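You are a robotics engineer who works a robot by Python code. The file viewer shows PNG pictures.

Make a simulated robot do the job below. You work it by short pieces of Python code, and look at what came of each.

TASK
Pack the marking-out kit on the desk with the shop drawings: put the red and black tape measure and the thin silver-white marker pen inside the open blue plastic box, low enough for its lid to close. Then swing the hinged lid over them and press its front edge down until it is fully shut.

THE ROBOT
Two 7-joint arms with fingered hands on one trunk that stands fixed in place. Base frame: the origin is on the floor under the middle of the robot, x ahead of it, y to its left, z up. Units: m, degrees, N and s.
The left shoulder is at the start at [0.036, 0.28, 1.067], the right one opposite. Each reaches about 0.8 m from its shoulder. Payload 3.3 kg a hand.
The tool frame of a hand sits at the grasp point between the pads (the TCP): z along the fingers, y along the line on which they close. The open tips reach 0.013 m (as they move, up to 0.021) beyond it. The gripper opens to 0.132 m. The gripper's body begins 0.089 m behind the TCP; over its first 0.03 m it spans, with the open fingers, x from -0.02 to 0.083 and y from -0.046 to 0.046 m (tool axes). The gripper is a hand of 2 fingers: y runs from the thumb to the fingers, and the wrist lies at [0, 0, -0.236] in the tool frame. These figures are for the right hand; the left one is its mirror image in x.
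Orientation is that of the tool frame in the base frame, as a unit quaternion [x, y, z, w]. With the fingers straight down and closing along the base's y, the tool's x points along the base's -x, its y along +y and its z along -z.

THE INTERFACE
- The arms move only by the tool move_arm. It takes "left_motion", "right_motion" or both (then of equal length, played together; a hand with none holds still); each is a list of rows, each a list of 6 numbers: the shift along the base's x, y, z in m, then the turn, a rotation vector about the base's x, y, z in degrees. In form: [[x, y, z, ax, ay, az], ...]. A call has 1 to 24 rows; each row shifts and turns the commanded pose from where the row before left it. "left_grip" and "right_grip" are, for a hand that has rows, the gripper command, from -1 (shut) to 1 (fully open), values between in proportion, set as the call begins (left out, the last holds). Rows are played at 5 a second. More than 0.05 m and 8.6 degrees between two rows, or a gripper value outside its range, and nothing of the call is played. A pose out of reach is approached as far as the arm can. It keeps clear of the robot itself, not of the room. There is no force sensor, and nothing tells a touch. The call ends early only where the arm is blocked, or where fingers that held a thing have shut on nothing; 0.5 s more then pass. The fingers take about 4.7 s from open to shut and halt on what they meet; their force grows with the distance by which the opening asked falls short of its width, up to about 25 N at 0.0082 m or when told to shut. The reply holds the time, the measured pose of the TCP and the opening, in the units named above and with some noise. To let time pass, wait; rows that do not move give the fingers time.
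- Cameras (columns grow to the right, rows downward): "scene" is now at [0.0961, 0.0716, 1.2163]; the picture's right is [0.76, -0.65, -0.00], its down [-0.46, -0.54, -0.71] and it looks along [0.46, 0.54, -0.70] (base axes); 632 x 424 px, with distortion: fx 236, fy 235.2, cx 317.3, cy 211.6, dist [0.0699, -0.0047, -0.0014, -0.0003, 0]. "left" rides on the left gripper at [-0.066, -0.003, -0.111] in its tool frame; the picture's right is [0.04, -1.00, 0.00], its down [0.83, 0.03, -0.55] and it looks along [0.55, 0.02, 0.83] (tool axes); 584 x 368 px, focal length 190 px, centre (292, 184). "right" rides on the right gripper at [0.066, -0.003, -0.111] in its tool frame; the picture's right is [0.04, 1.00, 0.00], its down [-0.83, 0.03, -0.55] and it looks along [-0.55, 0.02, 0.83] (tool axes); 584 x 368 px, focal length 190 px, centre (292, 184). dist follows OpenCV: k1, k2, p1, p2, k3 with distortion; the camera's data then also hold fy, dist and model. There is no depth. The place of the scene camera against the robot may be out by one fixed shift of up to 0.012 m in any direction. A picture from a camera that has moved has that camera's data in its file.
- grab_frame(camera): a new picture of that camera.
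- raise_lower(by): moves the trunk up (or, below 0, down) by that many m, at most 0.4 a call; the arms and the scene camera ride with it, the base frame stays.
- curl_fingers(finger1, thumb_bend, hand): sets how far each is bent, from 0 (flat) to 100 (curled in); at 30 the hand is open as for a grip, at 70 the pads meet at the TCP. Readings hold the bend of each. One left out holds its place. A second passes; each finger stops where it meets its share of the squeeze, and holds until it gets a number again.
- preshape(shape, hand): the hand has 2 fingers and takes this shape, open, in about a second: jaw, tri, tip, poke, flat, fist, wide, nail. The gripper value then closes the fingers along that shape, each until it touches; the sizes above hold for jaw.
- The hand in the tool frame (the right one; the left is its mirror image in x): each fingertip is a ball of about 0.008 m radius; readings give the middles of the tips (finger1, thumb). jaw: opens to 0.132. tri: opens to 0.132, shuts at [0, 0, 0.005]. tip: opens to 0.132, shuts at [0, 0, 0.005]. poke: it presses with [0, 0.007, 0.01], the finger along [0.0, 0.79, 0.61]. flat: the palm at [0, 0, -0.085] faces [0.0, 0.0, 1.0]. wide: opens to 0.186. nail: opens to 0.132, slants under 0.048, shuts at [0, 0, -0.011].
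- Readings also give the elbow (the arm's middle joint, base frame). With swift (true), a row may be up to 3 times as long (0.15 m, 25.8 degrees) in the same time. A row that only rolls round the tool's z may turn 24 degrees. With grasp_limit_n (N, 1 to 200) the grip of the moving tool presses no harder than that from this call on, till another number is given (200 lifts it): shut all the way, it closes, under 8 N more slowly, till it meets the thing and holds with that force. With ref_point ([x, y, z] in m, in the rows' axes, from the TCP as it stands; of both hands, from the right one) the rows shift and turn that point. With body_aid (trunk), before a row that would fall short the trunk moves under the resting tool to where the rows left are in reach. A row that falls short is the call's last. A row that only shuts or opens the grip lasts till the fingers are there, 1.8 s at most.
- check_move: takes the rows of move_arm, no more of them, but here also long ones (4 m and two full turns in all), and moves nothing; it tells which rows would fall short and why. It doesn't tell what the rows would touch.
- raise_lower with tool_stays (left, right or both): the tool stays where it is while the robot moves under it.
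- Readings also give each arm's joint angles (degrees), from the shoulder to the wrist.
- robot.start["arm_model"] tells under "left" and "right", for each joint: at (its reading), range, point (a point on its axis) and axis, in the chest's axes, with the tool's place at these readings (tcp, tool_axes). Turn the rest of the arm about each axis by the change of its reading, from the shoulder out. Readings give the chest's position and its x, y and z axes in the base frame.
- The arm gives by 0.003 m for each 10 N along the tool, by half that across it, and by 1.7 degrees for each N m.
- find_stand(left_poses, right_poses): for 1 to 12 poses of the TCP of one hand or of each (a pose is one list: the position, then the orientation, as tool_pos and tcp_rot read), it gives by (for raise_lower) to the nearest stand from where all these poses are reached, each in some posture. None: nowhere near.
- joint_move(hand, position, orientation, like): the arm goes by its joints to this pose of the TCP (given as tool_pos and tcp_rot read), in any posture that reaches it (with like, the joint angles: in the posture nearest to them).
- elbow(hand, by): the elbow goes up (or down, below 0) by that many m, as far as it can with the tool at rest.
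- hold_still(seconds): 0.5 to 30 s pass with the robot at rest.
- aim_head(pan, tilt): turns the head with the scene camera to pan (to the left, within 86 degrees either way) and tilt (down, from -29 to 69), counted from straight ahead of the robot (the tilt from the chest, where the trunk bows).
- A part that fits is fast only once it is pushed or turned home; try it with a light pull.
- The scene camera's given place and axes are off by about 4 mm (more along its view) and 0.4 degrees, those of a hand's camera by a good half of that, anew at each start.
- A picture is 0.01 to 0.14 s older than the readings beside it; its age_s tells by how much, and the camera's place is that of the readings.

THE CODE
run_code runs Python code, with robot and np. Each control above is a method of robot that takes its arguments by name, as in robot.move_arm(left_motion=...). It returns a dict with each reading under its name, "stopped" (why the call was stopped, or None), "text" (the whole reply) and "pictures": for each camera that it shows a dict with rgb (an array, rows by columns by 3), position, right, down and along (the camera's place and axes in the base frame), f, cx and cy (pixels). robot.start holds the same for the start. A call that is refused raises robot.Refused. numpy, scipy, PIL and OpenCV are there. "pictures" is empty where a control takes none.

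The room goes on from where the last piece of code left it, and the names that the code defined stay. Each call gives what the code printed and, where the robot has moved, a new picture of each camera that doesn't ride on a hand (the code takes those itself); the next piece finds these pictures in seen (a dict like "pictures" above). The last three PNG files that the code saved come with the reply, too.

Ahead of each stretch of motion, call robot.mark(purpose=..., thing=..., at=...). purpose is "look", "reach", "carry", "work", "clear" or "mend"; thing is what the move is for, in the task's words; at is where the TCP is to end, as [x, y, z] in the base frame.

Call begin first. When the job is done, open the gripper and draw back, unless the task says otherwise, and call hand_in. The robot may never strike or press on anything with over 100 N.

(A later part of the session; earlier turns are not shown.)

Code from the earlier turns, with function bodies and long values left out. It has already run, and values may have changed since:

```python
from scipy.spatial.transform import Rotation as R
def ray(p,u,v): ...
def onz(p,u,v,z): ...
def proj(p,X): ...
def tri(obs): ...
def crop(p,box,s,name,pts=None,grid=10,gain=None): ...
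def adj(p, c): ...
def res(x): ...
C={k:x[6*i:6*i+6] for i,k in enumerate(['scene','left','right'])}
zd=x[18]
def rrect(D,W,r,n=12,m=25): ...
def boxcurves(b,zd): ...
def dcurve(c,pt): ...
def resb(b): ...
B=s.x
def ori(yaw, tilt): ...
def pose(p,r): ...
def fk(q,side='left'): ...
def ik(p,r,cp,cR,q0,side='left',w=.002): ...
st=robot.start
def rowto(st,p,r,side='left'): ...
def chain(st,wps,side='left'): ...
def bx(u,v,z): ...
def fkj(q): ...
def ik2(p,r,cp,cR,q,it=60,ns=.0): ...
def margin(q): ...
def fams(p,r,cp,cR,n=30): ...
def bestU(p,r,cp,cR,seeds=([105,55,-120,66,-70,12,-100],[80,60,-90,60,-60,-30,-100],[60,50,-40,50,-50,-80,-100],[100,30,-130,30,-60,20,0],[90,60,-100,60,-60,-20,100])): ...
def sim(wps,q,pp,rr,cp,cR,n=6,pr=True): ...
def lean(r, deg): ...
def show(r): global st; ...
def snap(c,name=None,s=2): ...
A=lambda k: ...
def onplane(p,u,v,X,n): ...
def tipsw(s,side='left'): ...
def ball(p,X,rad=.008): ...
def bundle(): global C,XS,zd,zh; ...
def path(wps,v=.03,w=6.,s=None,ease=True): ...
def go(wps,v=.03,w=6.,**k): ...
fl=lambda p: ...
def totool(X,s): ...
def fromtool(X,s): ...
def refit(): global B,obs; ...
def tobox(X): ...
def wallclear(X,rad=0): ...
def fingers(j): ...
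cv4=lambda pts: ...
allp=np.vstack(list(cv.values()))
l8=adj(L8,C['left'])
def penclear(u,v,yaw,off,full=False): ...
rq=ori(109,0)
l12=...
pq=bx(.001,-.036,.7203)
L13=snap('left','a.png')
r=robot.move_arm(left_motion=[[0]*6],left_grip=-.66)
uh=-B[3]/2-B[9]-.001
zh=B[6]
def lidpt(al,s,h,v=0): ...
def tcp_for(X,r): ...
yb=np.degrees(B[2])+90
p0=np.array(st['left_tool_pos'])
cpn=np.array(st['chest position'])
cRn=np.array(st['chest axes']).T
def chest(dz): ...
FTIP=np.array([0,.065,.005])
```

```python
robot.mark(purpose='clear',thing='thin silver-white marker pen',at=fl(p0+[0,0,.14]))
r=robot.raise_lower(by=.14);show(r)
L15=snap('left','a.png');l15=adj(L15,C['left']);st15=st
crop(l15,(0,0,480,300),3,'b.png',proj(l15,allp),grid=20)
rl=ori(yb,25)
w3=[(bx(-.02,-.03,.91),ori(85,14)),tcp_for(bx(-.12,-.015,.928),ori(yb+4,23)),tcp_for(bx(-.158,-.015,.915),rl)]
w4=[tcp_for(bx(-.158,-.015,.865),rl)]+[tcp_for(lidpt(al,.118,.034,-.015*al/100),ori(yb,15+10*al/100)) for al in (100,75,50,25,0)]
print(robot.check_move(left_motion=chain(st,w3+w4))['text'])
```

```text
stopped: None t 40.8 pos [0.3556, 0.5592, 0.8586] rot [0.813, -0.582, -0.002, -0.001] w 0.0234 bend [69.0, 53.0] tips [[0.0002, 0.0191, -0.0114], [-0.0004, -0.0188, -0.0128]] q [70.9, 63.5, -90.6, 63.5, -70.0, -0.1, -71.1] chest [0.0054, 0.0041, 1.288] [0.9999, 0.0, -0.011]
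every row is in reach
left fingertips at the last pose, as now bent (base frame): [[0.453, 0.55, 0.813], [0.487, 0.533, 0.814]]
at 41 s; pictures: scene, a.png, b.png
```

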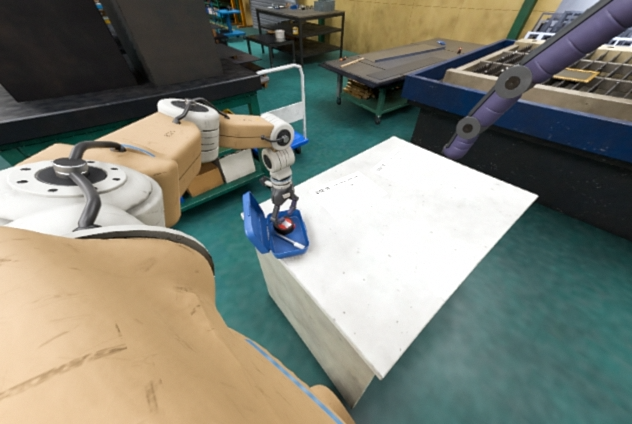

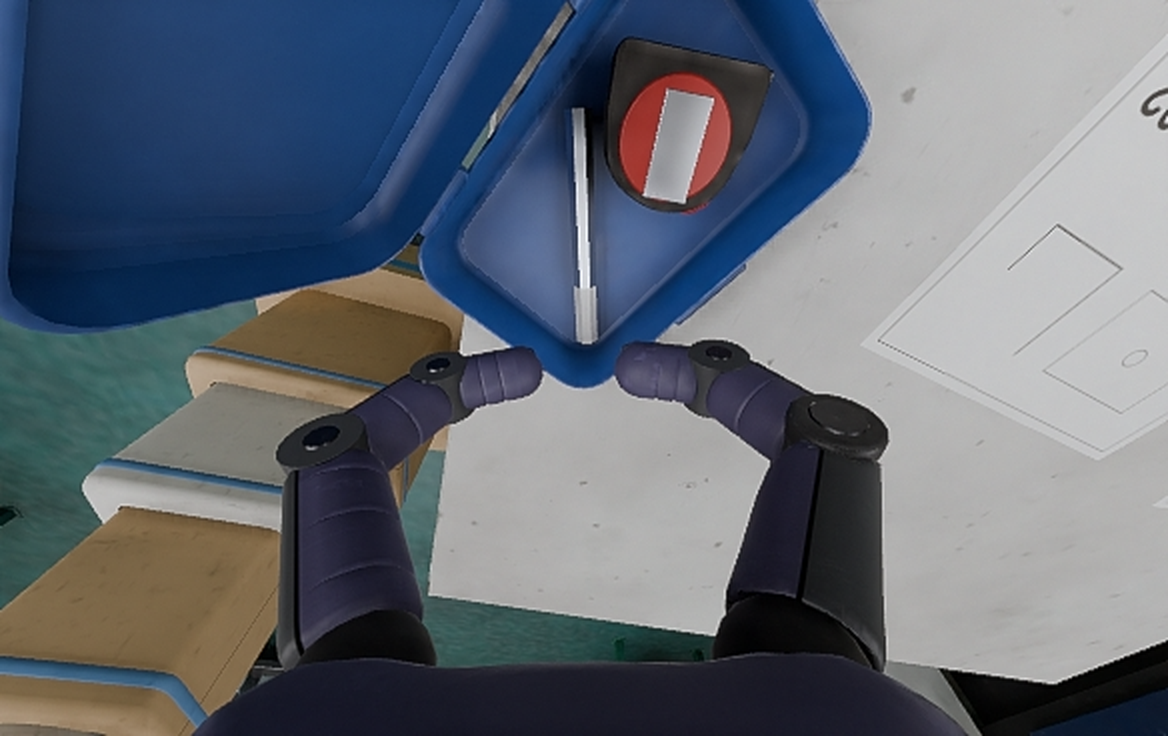

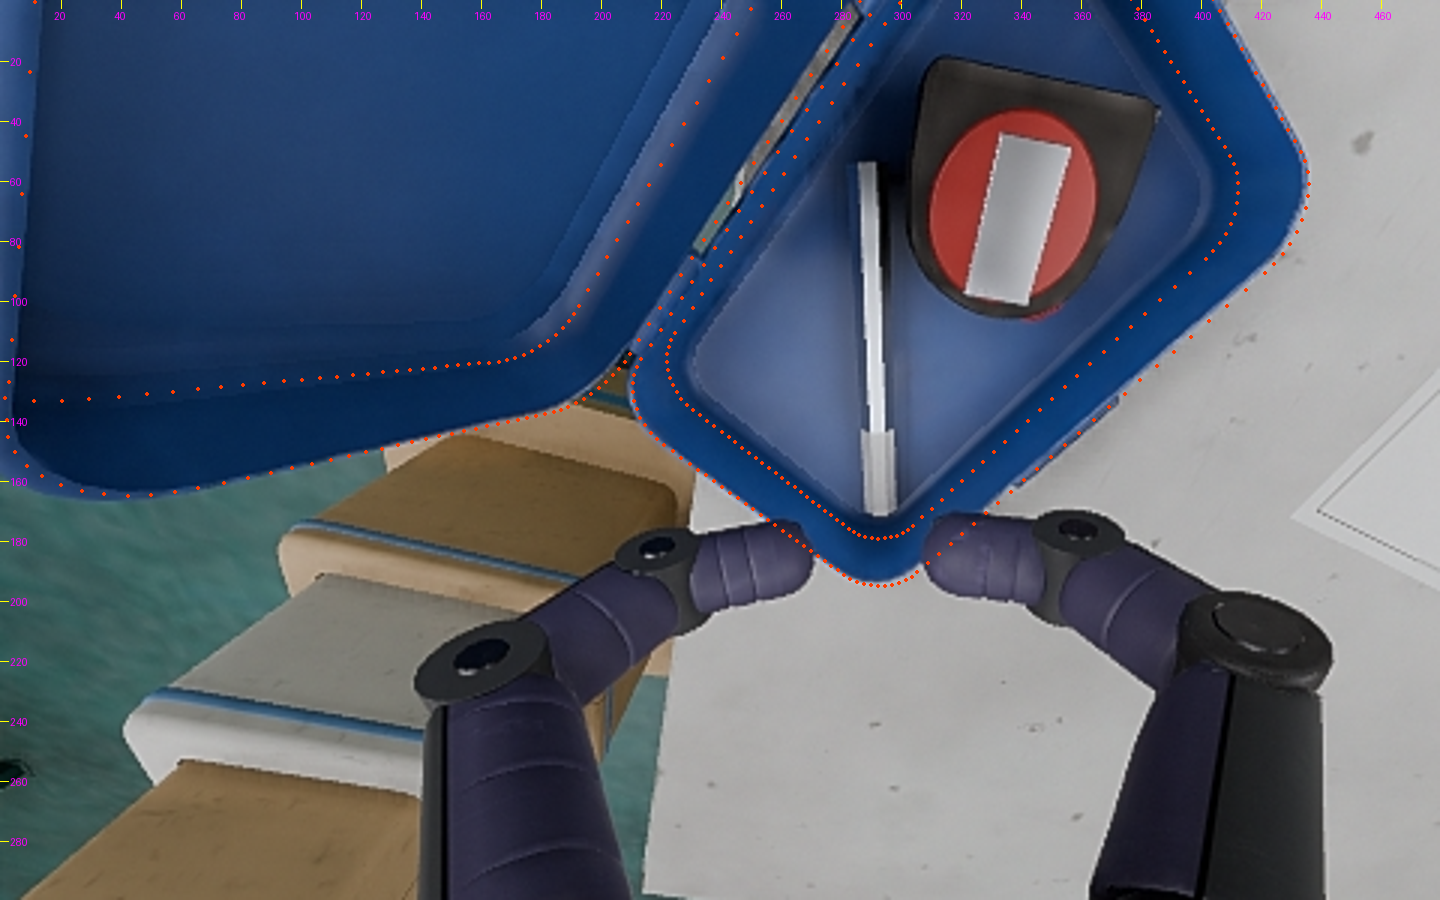

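```python
FTIP=np.array([0,.062,.005])
w3=[(bx(-.015,-.03,.925),ori(87,13)),tcp_for(bx(-.12,-.015,.933),ori(yb+4,23)),tcp_for(bx(-.156,-.015,.915),rl),tcp_for(bx(-.156,-.015,.868),rl)]
robot.mark(purpose='reach',thing='hinged lid of the blue plastic box',at=fl(w3[-1][0]))
r=go(w3,v=.014,w=4.5,left_grip=.6,grasp_limit_n=200)
print(tobox(tipsw(st)))
L16=snap('left','a.png');l16=adj(L16,C['left']);st16=st
crop(l16,(100,0,480,330),4,'b.png',proj(l16,allp),grid=20)
S16=snap('scene');crop(S16,(220,150,330,270),8,'c.png')
```

```text
stopped: None t 44.8 pos [0.2787, 0.6185, 0.8739] rot [-0.518, 0.828, 0.114, 0.182] w 0.1041 bend [38.0, 39.0] tips [[-0.0005, 0.0611, 0.0038], [0.0003, -0.0603, 0.0051]] q [81.9, 86.2, -114.5, 103.5, -52.4, -32.4, -102.6] chest [0.0047, 0.0029, 1.2858] [0.9999, 0.0, -0.0103]
err [ 0.0003 -0.      0.0014] [-0.1724  0.0982 -0.2016]
[[-0.1548 -0.0147  0.8707]
 [-0.0334 -0.0153  0.8691]]
at 45 s; pictures: scene, a.png, b.png, c.png
```

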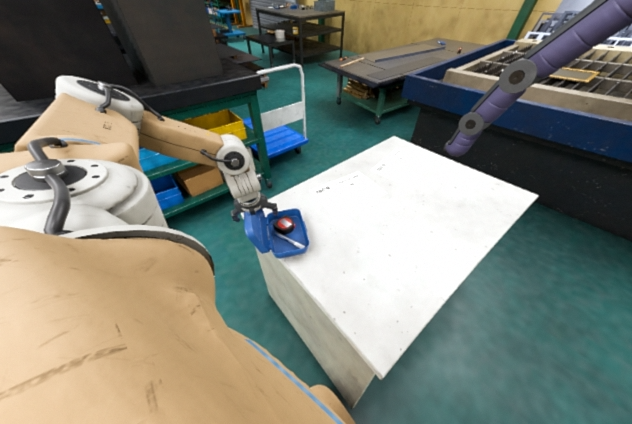

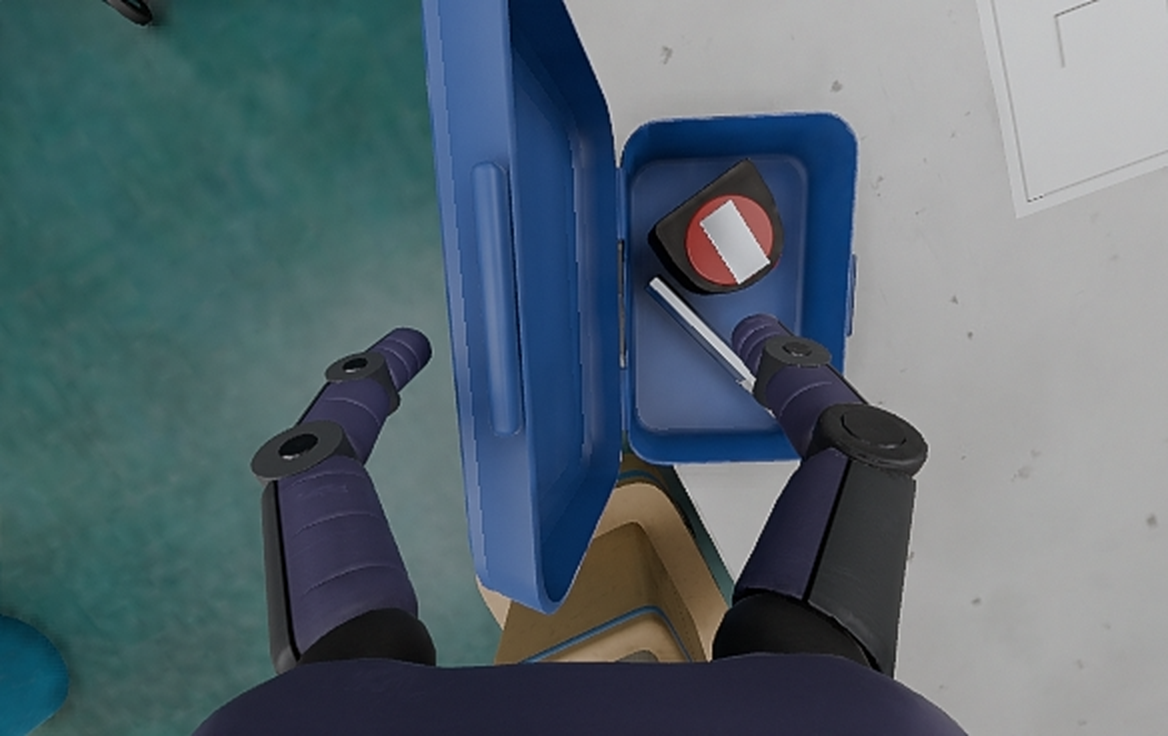

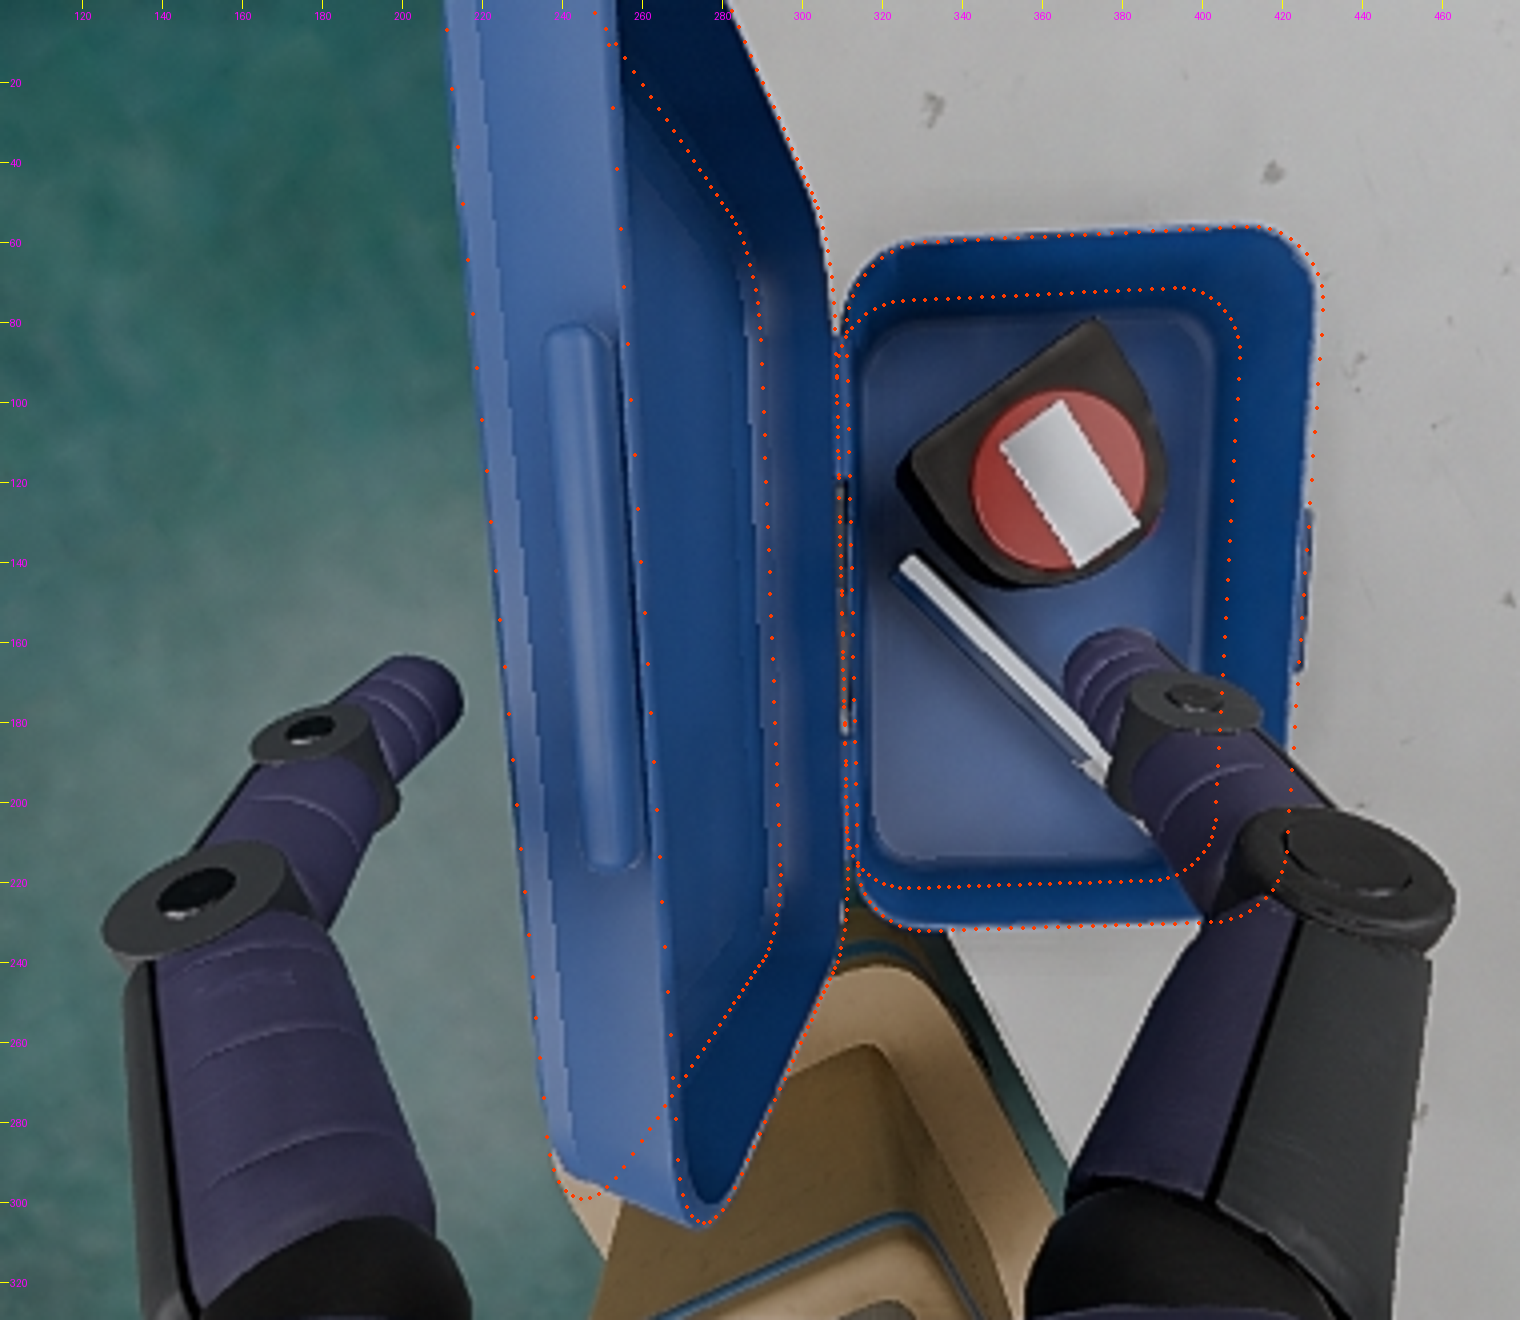

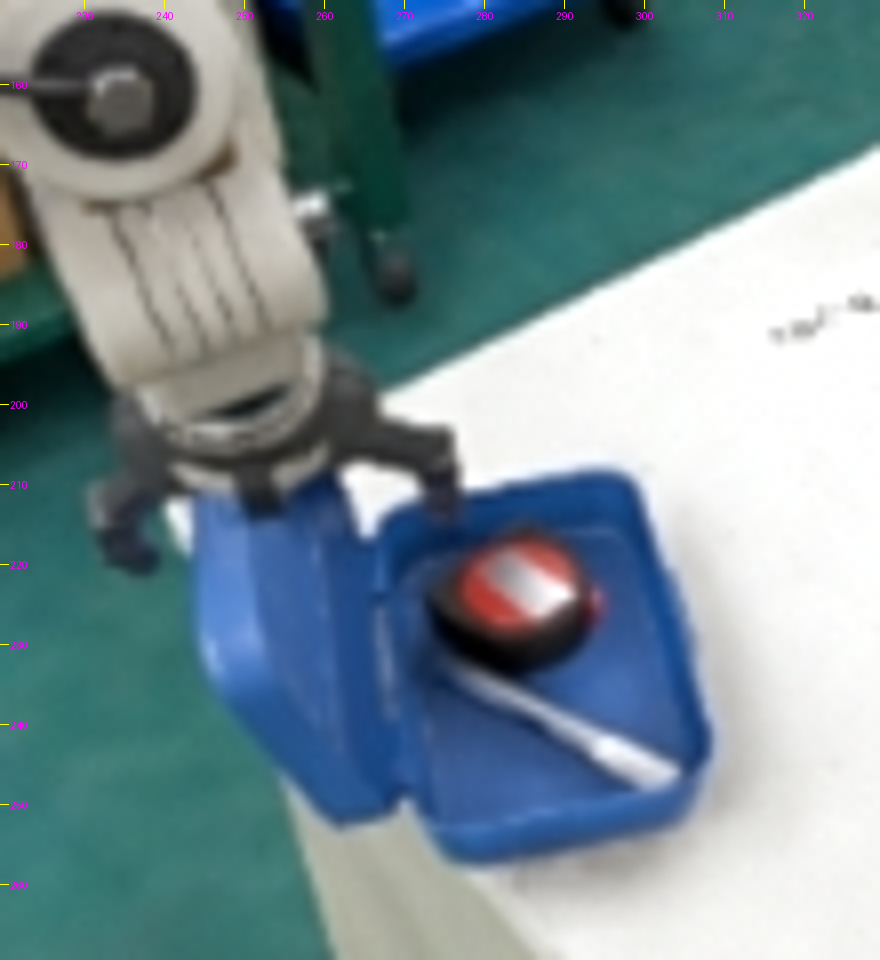

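```python
FTIP=np.array([0,.061,.0045])
def arc(al,s=.118,h=.033): return tcp_for(lidpt(al,s,h,-.015*min(al,100)/100),ori(yb,10+15*min(al,100)/100))
w5=[arc(al) for al in (107,98,89,80,71,62,53,45)]
print(robot.check_move(left_motion=chain(st,w5+[arc(20),arc(0,.123),arc(0,.123,.02)]))['text'])
robot.mark(purpose='work',thing='hinged lid of the blue plastic box',at=fl(arc(0,.123)[0]))
r=go(w5,v=.012)
print(tobox(tipsw(st)))
L17=snap('left');l17=adj(L17,C['left']);st17=st
def model(al):
    b=B.copy();b[7]=np.radians(al);return np.vstack(list(boxcurves(b,zd).values()))
crop(l17,(60,0,440,330),4,'b.png',proj(l17,model(45)),grid=20)
S17=adj(snap('scene'),C['scene']);crop(S17,(220,150,330,270),8,'c.png')
```

```text
left hand would fall short: row 11 (row 11: joint 3 at its end (1 is at the shoulder); short by 0.007 m and 0.0 degrees; another posture of the arm reaches the last pose; with body_aid the robot looks for a place from which the rows are in reach)
left fingertips at the last pose, as now bent (base frame): [[0.417, 0.571, 0.781], [0.528, 0.519, 0.781]]
stopped: None t 48.0 pos [0.4125, 0.5643, 0.8726] rot [-0.529, 0.837, 0.078, 0.12] w 0.1041 bend [38.0, 39.0] tips [[-0.0005, 0.0611, 0.0038], [0.0003, -0.0603, 0.0051]] q [82.6, 58.5, -107.7, 72.4, -62.6, -13.2, -100.4] chest [0.0057, 0.0033, 1.2871] [0.9999, 0.0, -0.0112]
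err [ 0.0013 -0.0003 -0.0013] [-0.1828  0.3166  0.3527]
[[-0.0108 -0.0066  0.8693]
 [ 0.1106 -0.0062  0.8674]]
at 48 s; pictures: scene, b.png, c.png
```

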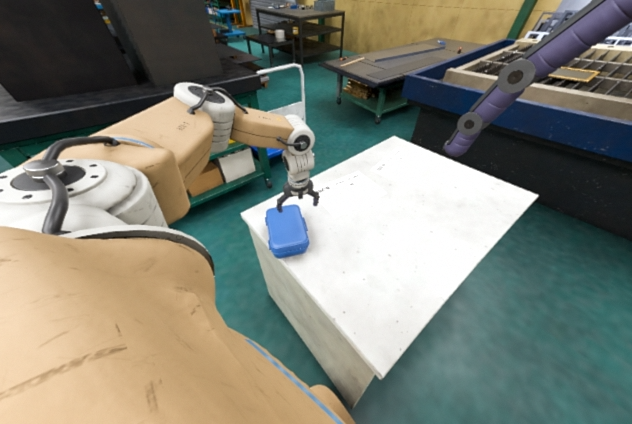

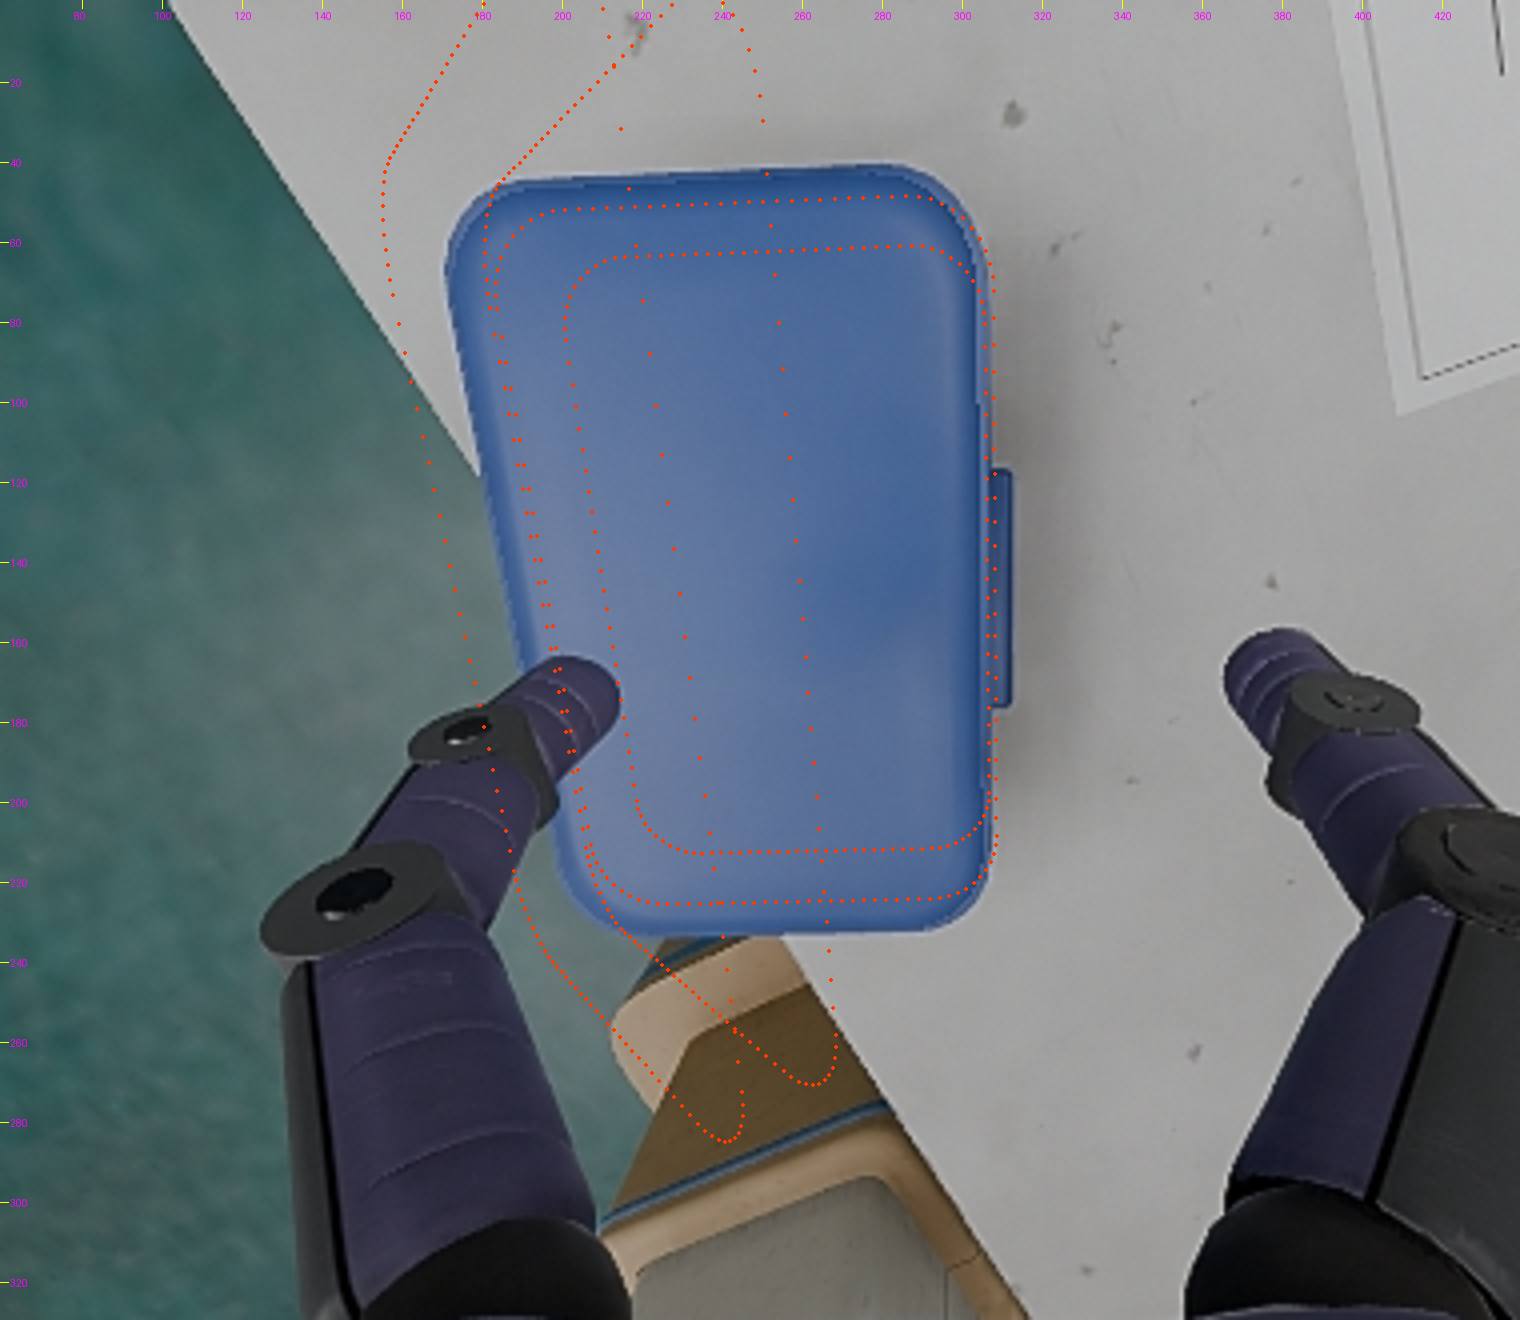

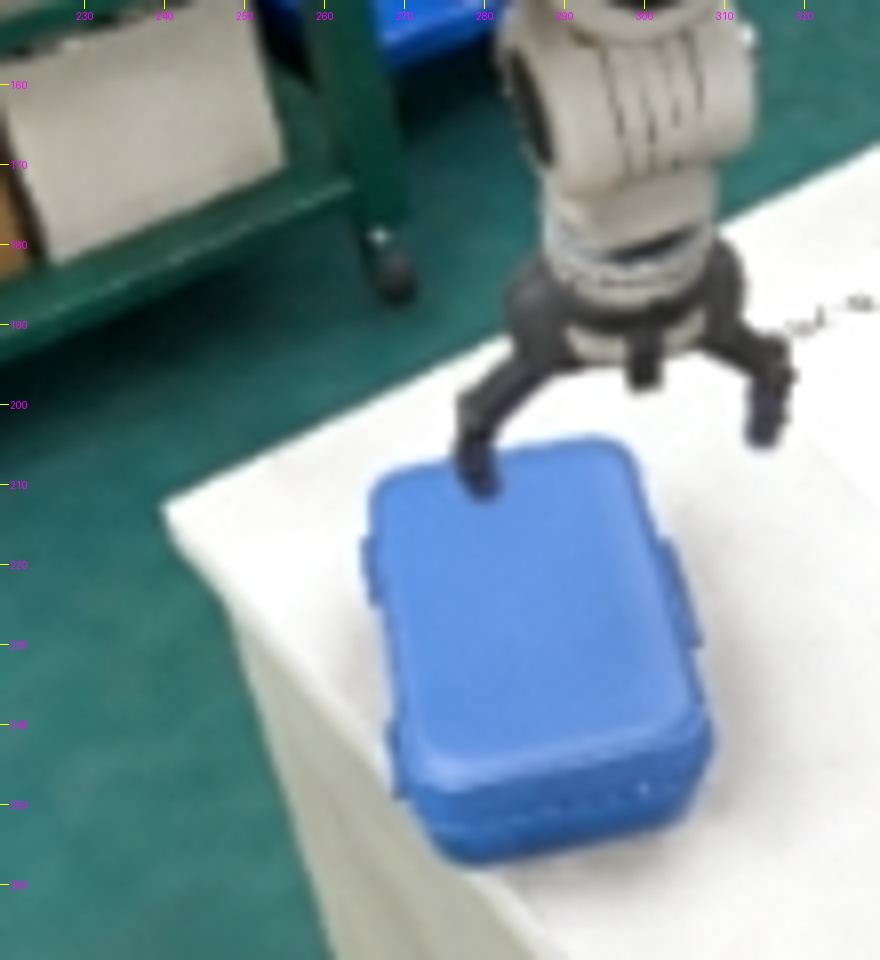

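```python
def avg(c,n=6):
    ps=[snap(c) for _ in range(n)];p=dict(ps[-1]);p['rgb']=np.mean([q['rgb'] for q in ps],0).astype(np.uint8)
    for k in ('position','right','down','along'): p[k]=np.mean([q[k] for q in ps],0)
    return adj(p,C[c])
S17=avg('scene');R17=avg('right');l17=avg('left')
al=np.radians(105.5);nn=bx(np.cos(al),0,np.sin(al))-bx(0,0,0)
t16=[onplane(l16,*uv,lidpt(105.5,.143,0),nn) for uv in cv4([(580,325),(615,872)])];print(tobox(t16))
for z in (.765,.77,.775,.78): 
    t=tobox([onz(l17,60+x/4-.5,y/4-.5,z) for x,y in [(1003,468),(1003,708)]]);print(z,t[0],t[0,1]-t[1,1])
crop(l17,(150,20,340,250),5,'a.png',proj(l17,model(0)),grid=20)
uv=proj(R17,bx(0,0,.76))[0].astype(int);crop(R17,(uv[0]-50,uv[1]-45,uv[0]+50,uv[1]+40),11,'b.png')
crop(S17,(255,195,320,265),14,'c.png')
for t in (15,20):
    rpz=ori(yb,t)
    print(t,robot.check_move(left_motion=chain(st,[tcp_for(bx(.05,0,.82),rpz),tcp_for(bx(.05,0,.778),rpz)]))['text'])
```

```text
[[-0.1138  0.0353  0.8997]
 [-0.1143 -0.0349  0.8995]]
0.765 [0.0707 0.0351 0.765 ] 0.07109153279488817
0.77 [0.0703 0.0349 0.77  ] 0.06955334320716078
0.775 [0.0699 0.0346 0.775 ] 0.06801515361943347
0.78 [0.0695 0.0344 0.78  ] 0.06647696403170611
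15 every row is in reach
left fingertips at the last pose, as now bent (base frame): [[0.415, 0.573, 0.778], [0.525, 0.519, 0.778]]
20 every row is in reach
left fingertips at the last pose, as now bent (base frame): [[0.415, 0.573, 0.778], [0.525, 0.519, 0.778]]
at 48 s; pictures: scene, a.png, b.png, c.png
```

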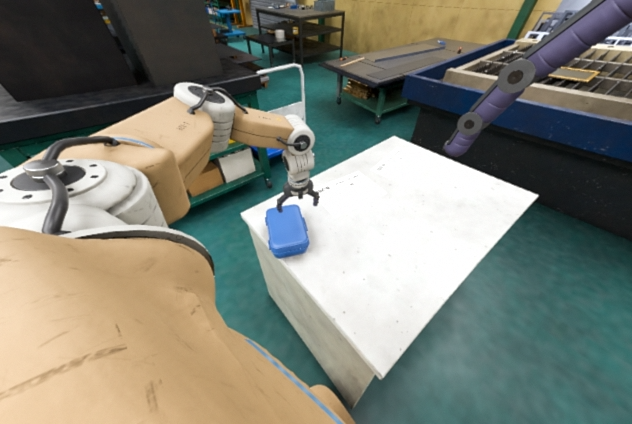

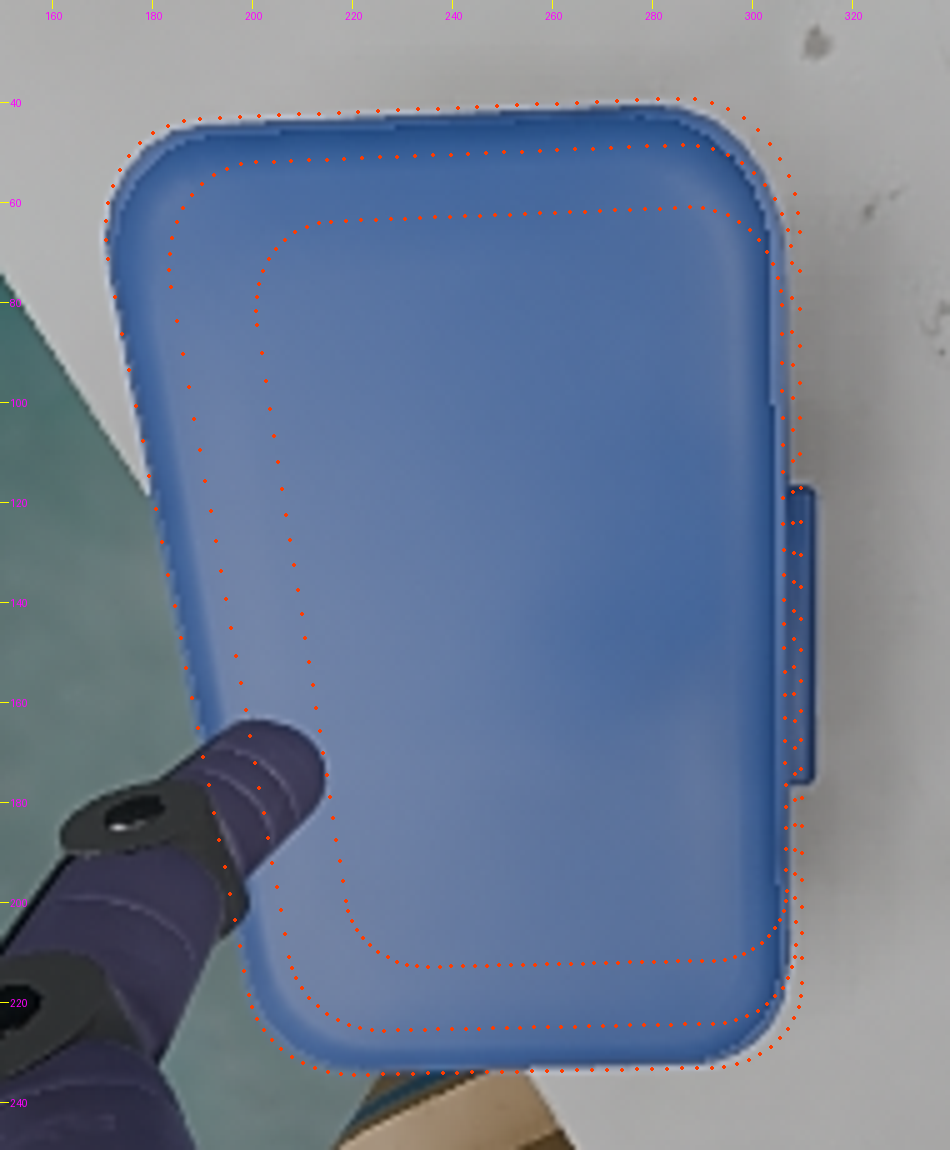

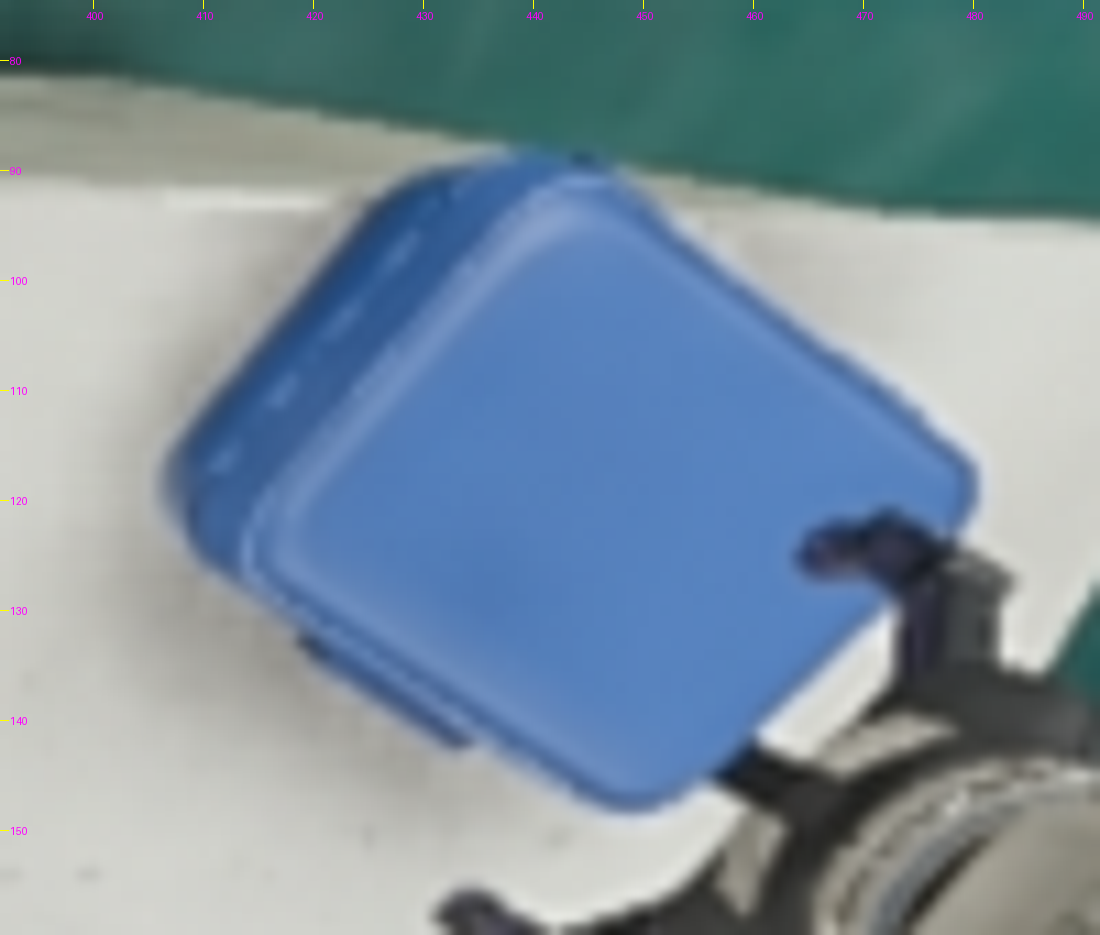

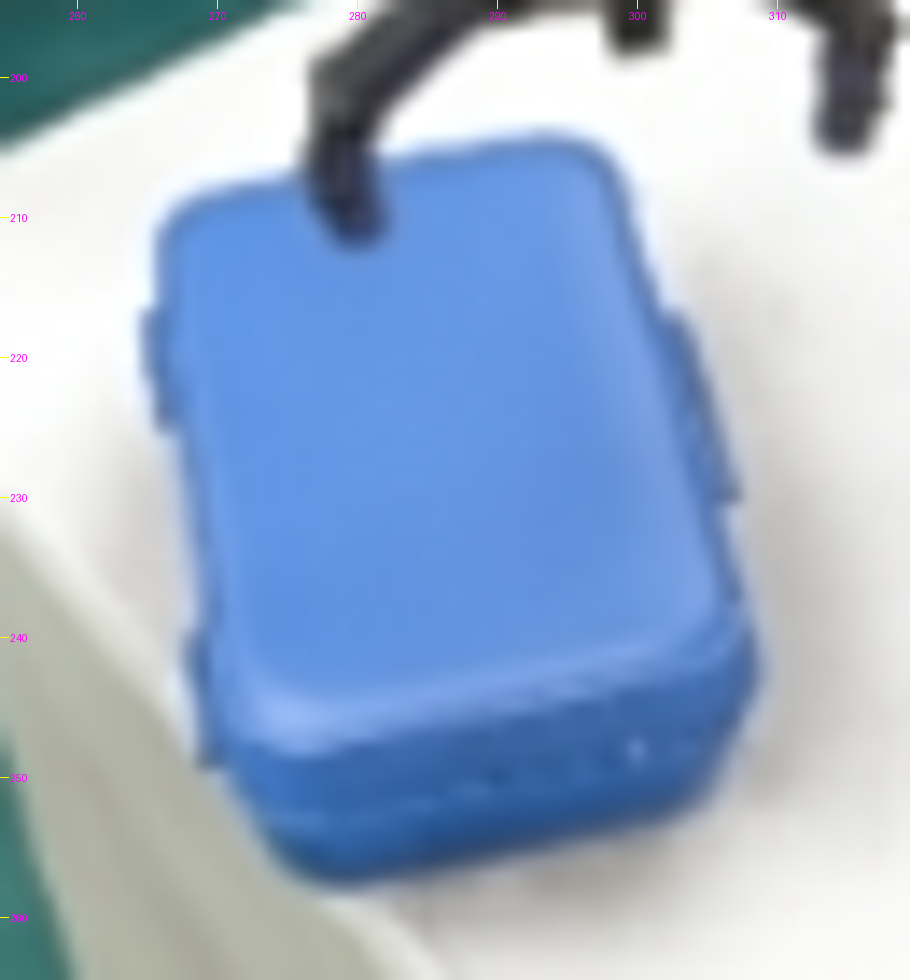

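```python
rpz=ori(yb,17)
w6=[tcp_for(bx(.04,-.001,.828),rpz),tcp_for(bx(.051,0,.806),rpz)]
robot.mark(purpose='work',thing='front edge of the hinged lid',at=fl(tcp_for(bx(.051,0,.79),rpz)[0]))
rows=path(w6,v=.016)+[[0,0,-d,0,0,0] for d in (.005,.004,.003,.002,.002)]
r=robot.move_arm(left_motion=rows);show(r)
print(tobox(tipsw(st)),np.array(st['left_tool_pos'])-tcp_for(bx(.051,0,.79),rpz)[0],(R.from_quat(r['left_tcp_rot'])*rpz.inv()).as_rotvec(degrees=True))
S18=avg('scene');R18=avg('right');l18=avg('left');st18=st
crop(l18,(40,0,420,330),4,'a.png',proj(l18,model(0)),grid=20)
crop(R18,(uv[0]-50,uv[1]-45,uv[0]+50,uv[1]+40),11,'b.png')
crop(S18,(255,195,320,265),14,'c.png')
```

```text
stopped: None t 50.9 pos [0.4729, 0.5433, 0.8054] rot [-0.521, 0.839, 0.095, 0.121] w 0.1049 bend [37.0, 38.0] tips [[-0.0002, 0.0619, 0.0038], [0.0003, -0.0603, 0.0051]] q [71.0, 31.9, -112.7, 29.1, -53.6, 1.5, -109.4] chest [0.0052, 0.0, 1.2873] [0.9999, -0.0001, -0.0106]
[[0.0519 0.0012 0.8039]
 [0.174  0.0005 0.7984]] [ 0.0021 -0.      0.0111] [ 1.3807  1.455  -0.3004]
at 51 s; pictures: scene, a.png, b.png, c.png
```

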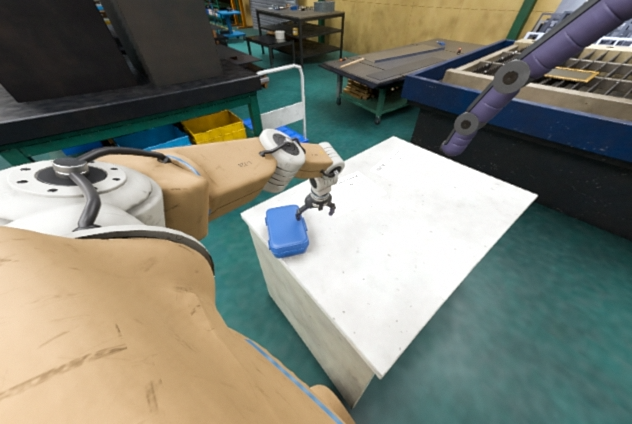

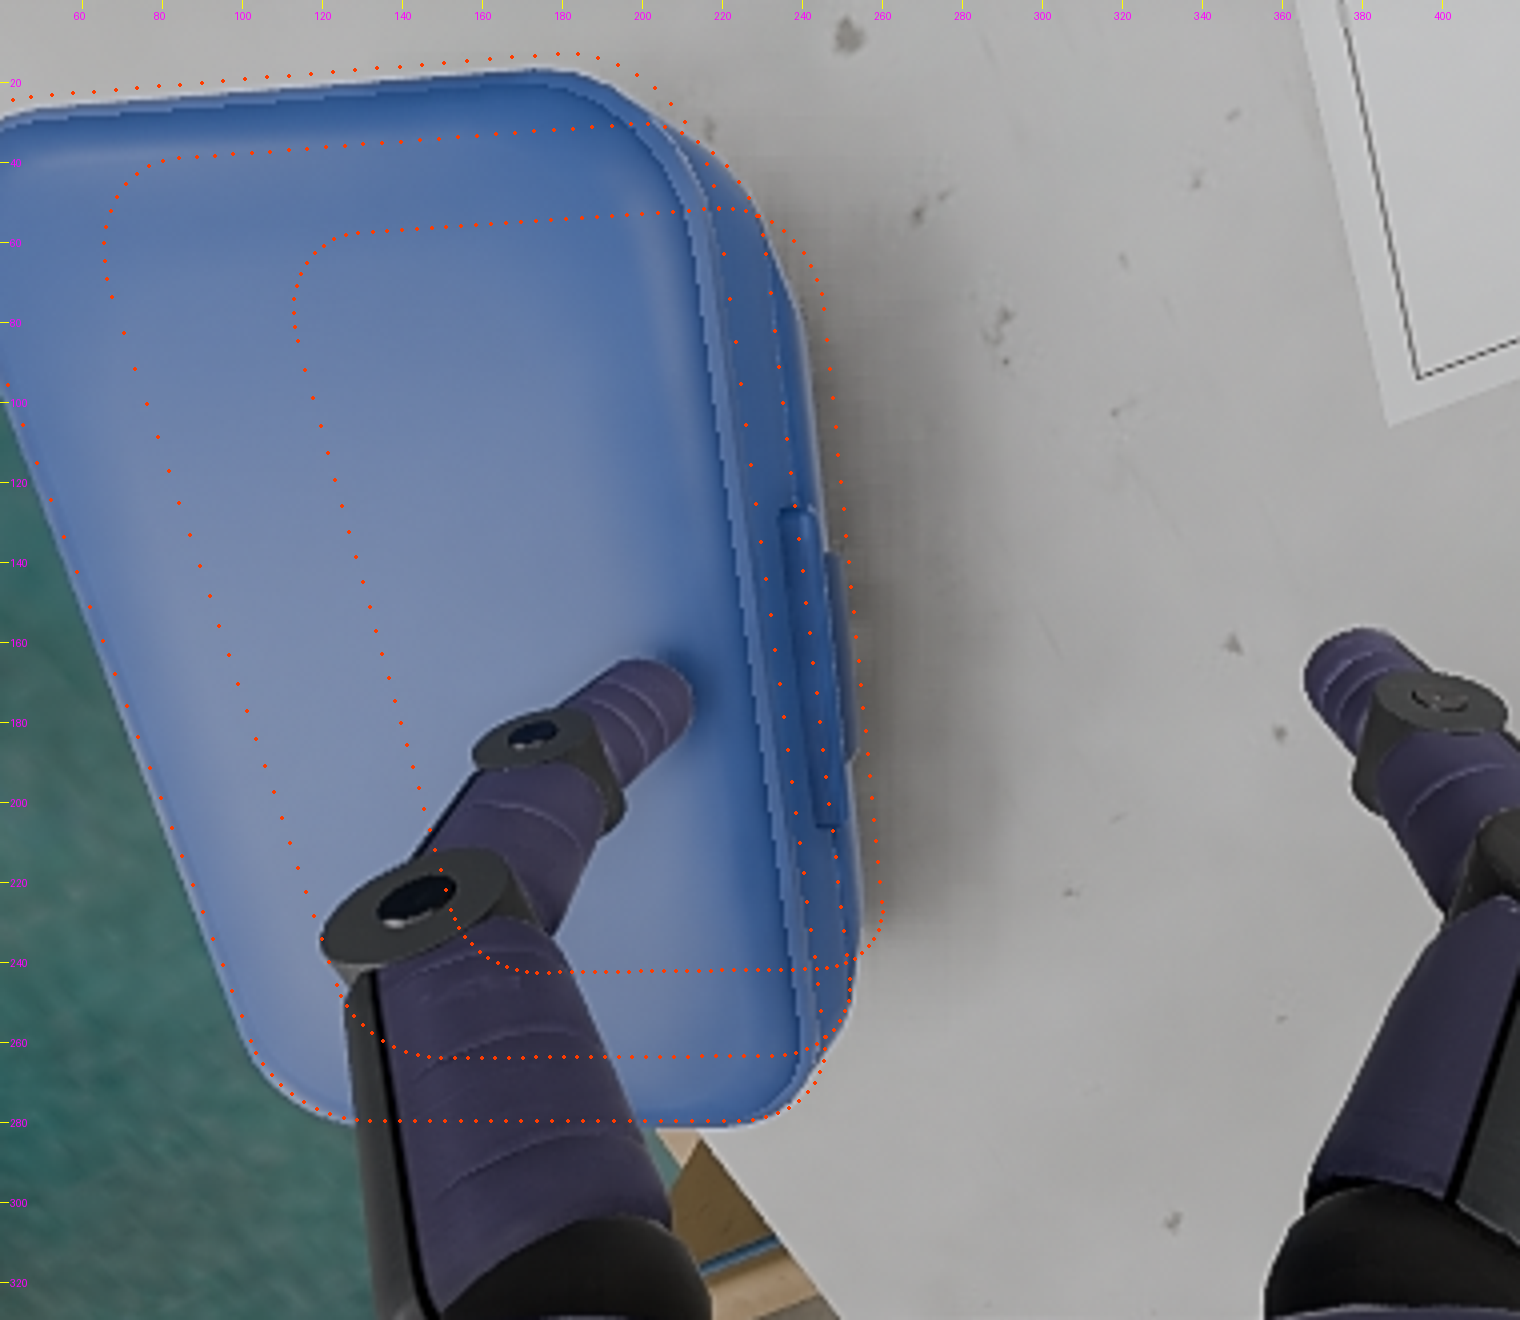

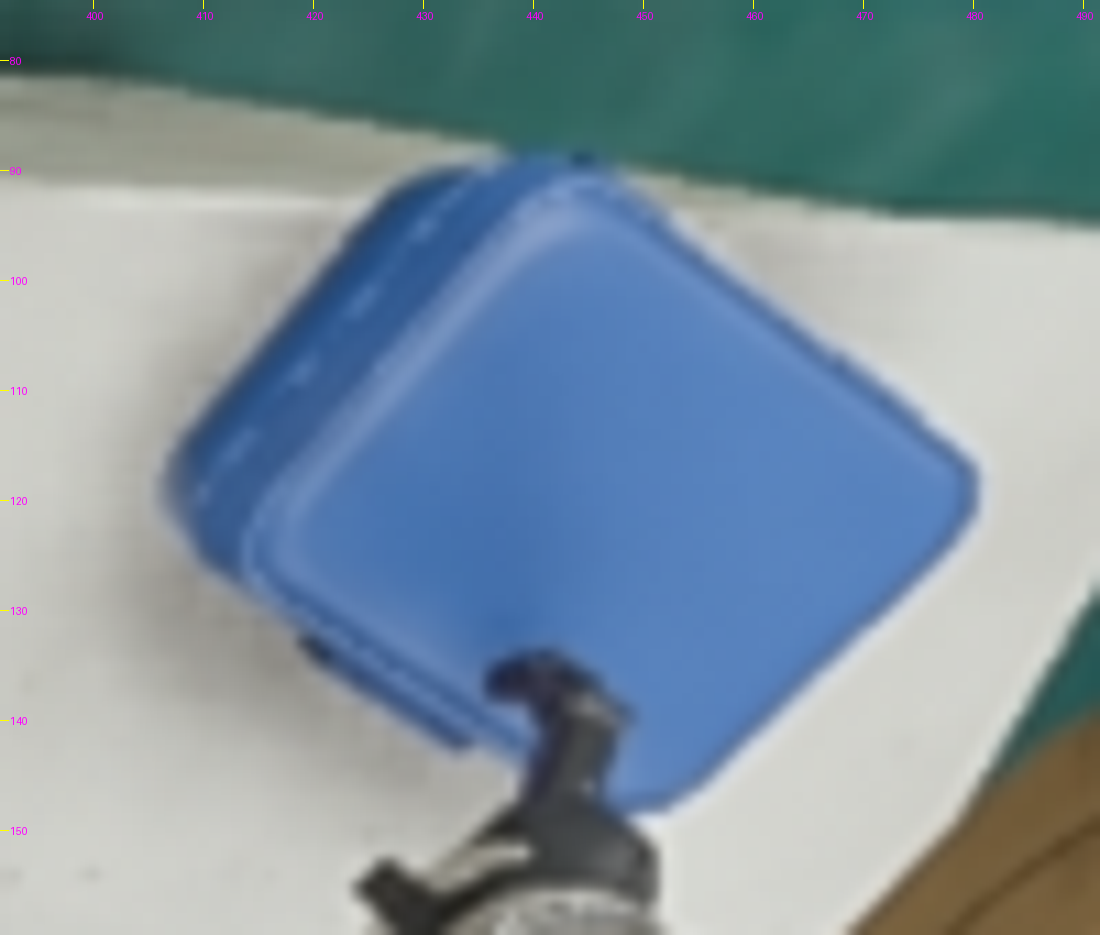

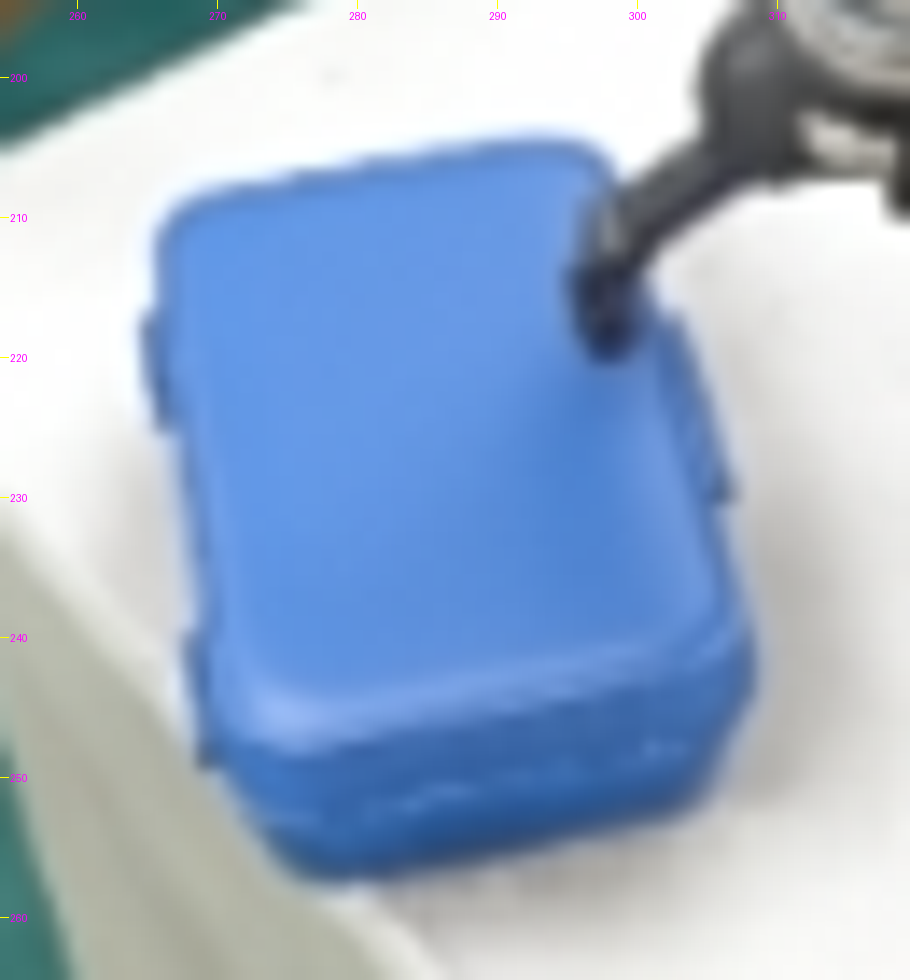

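```python
from scipy.ndimage import map_coordinates
def widths(p,z=None,us=np.arange(-.04,.041,.005)):
    z=z or B[6]+.021
    im=p['rgb'].astype(float);ch=im[...,0]
    out=[]
    for u in us:
        vv=[]
        for sg in (1,-1):
            vs=sg*np.linspace(.096,.112,161);q=proj(p,np.array([bx(u,v,z) for v in vs]))
            c=np.stack([map_coordinates(im[...,k],[q[:,1],q[:,0]],order=1) for k in range(3)],1);f=c[:,2]-c[:,1]
            a_,b_=np.median(f[:25]),np.median(f[-25:])
            if a_<35 or b_>10: vv.append(np.nan);continue
            i=np.where(f>(a_+b_)/2)[0].max();vv.append(vs[i])
        out.append((u,vv[0],vv[1]))
    o=np.array(out);h=p['position'][2]-z
    sl=[np.polyfit(o[~np.isnan(o[:,k]),0],o[~np.isnan(o[:,k]),k],1) for k in (1,2)]
    W=sl[0][1]-sl[1][1]
    print('width',round(W,4),'tilt deg',round(np.degrees((sl[0][0]-sl[1][0])/W*h),2),'n',(~np.isnan(o[:,1:])).sum(0))
widths(l17);widths(l18)
print('open rim as level reference');widths(l16,B[6])
t17=[(60+x/4-.5,y/4-.5) for x,y in [(992,468),(992,707)]];t18=[(40+x/4-.5,y/4-.5) for x,y in [(780,509),(817,827)]]
print([tobox(tri([(l17,*a_),(l18,*b_)])[0]) for a_,b_ in zip(t17,t18)],B[6])
nh=bx(-np.sin(al),0,np.cos(al))-bx(0,0,0)
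tt=[onplane(l16,*q,lidpt(105.5,.140,0),nn) for q in cv4([(562,600),(644,600)])];print('tab top above lid rim',(tt[0]-tt[1])@nh)
crop(l18,(195,20,275,140),10,'a.png',gain=.7)
```

```text
width 0.2072 tilt deg -0.86 n [17 17]
width 0.2095 tilt deg 0.05 n [17  4]
open rim as level reference
width 0.2075 tilt deg -0.42 n [17 16]
[array([0.0672, 0.034 , 0.7695]), array([ 0.0671, -0.0352,  0.7704])] 0.7628417780875665
tab top above lid rim 0.012226841804436643
at 51 s; pictures: a.png
```

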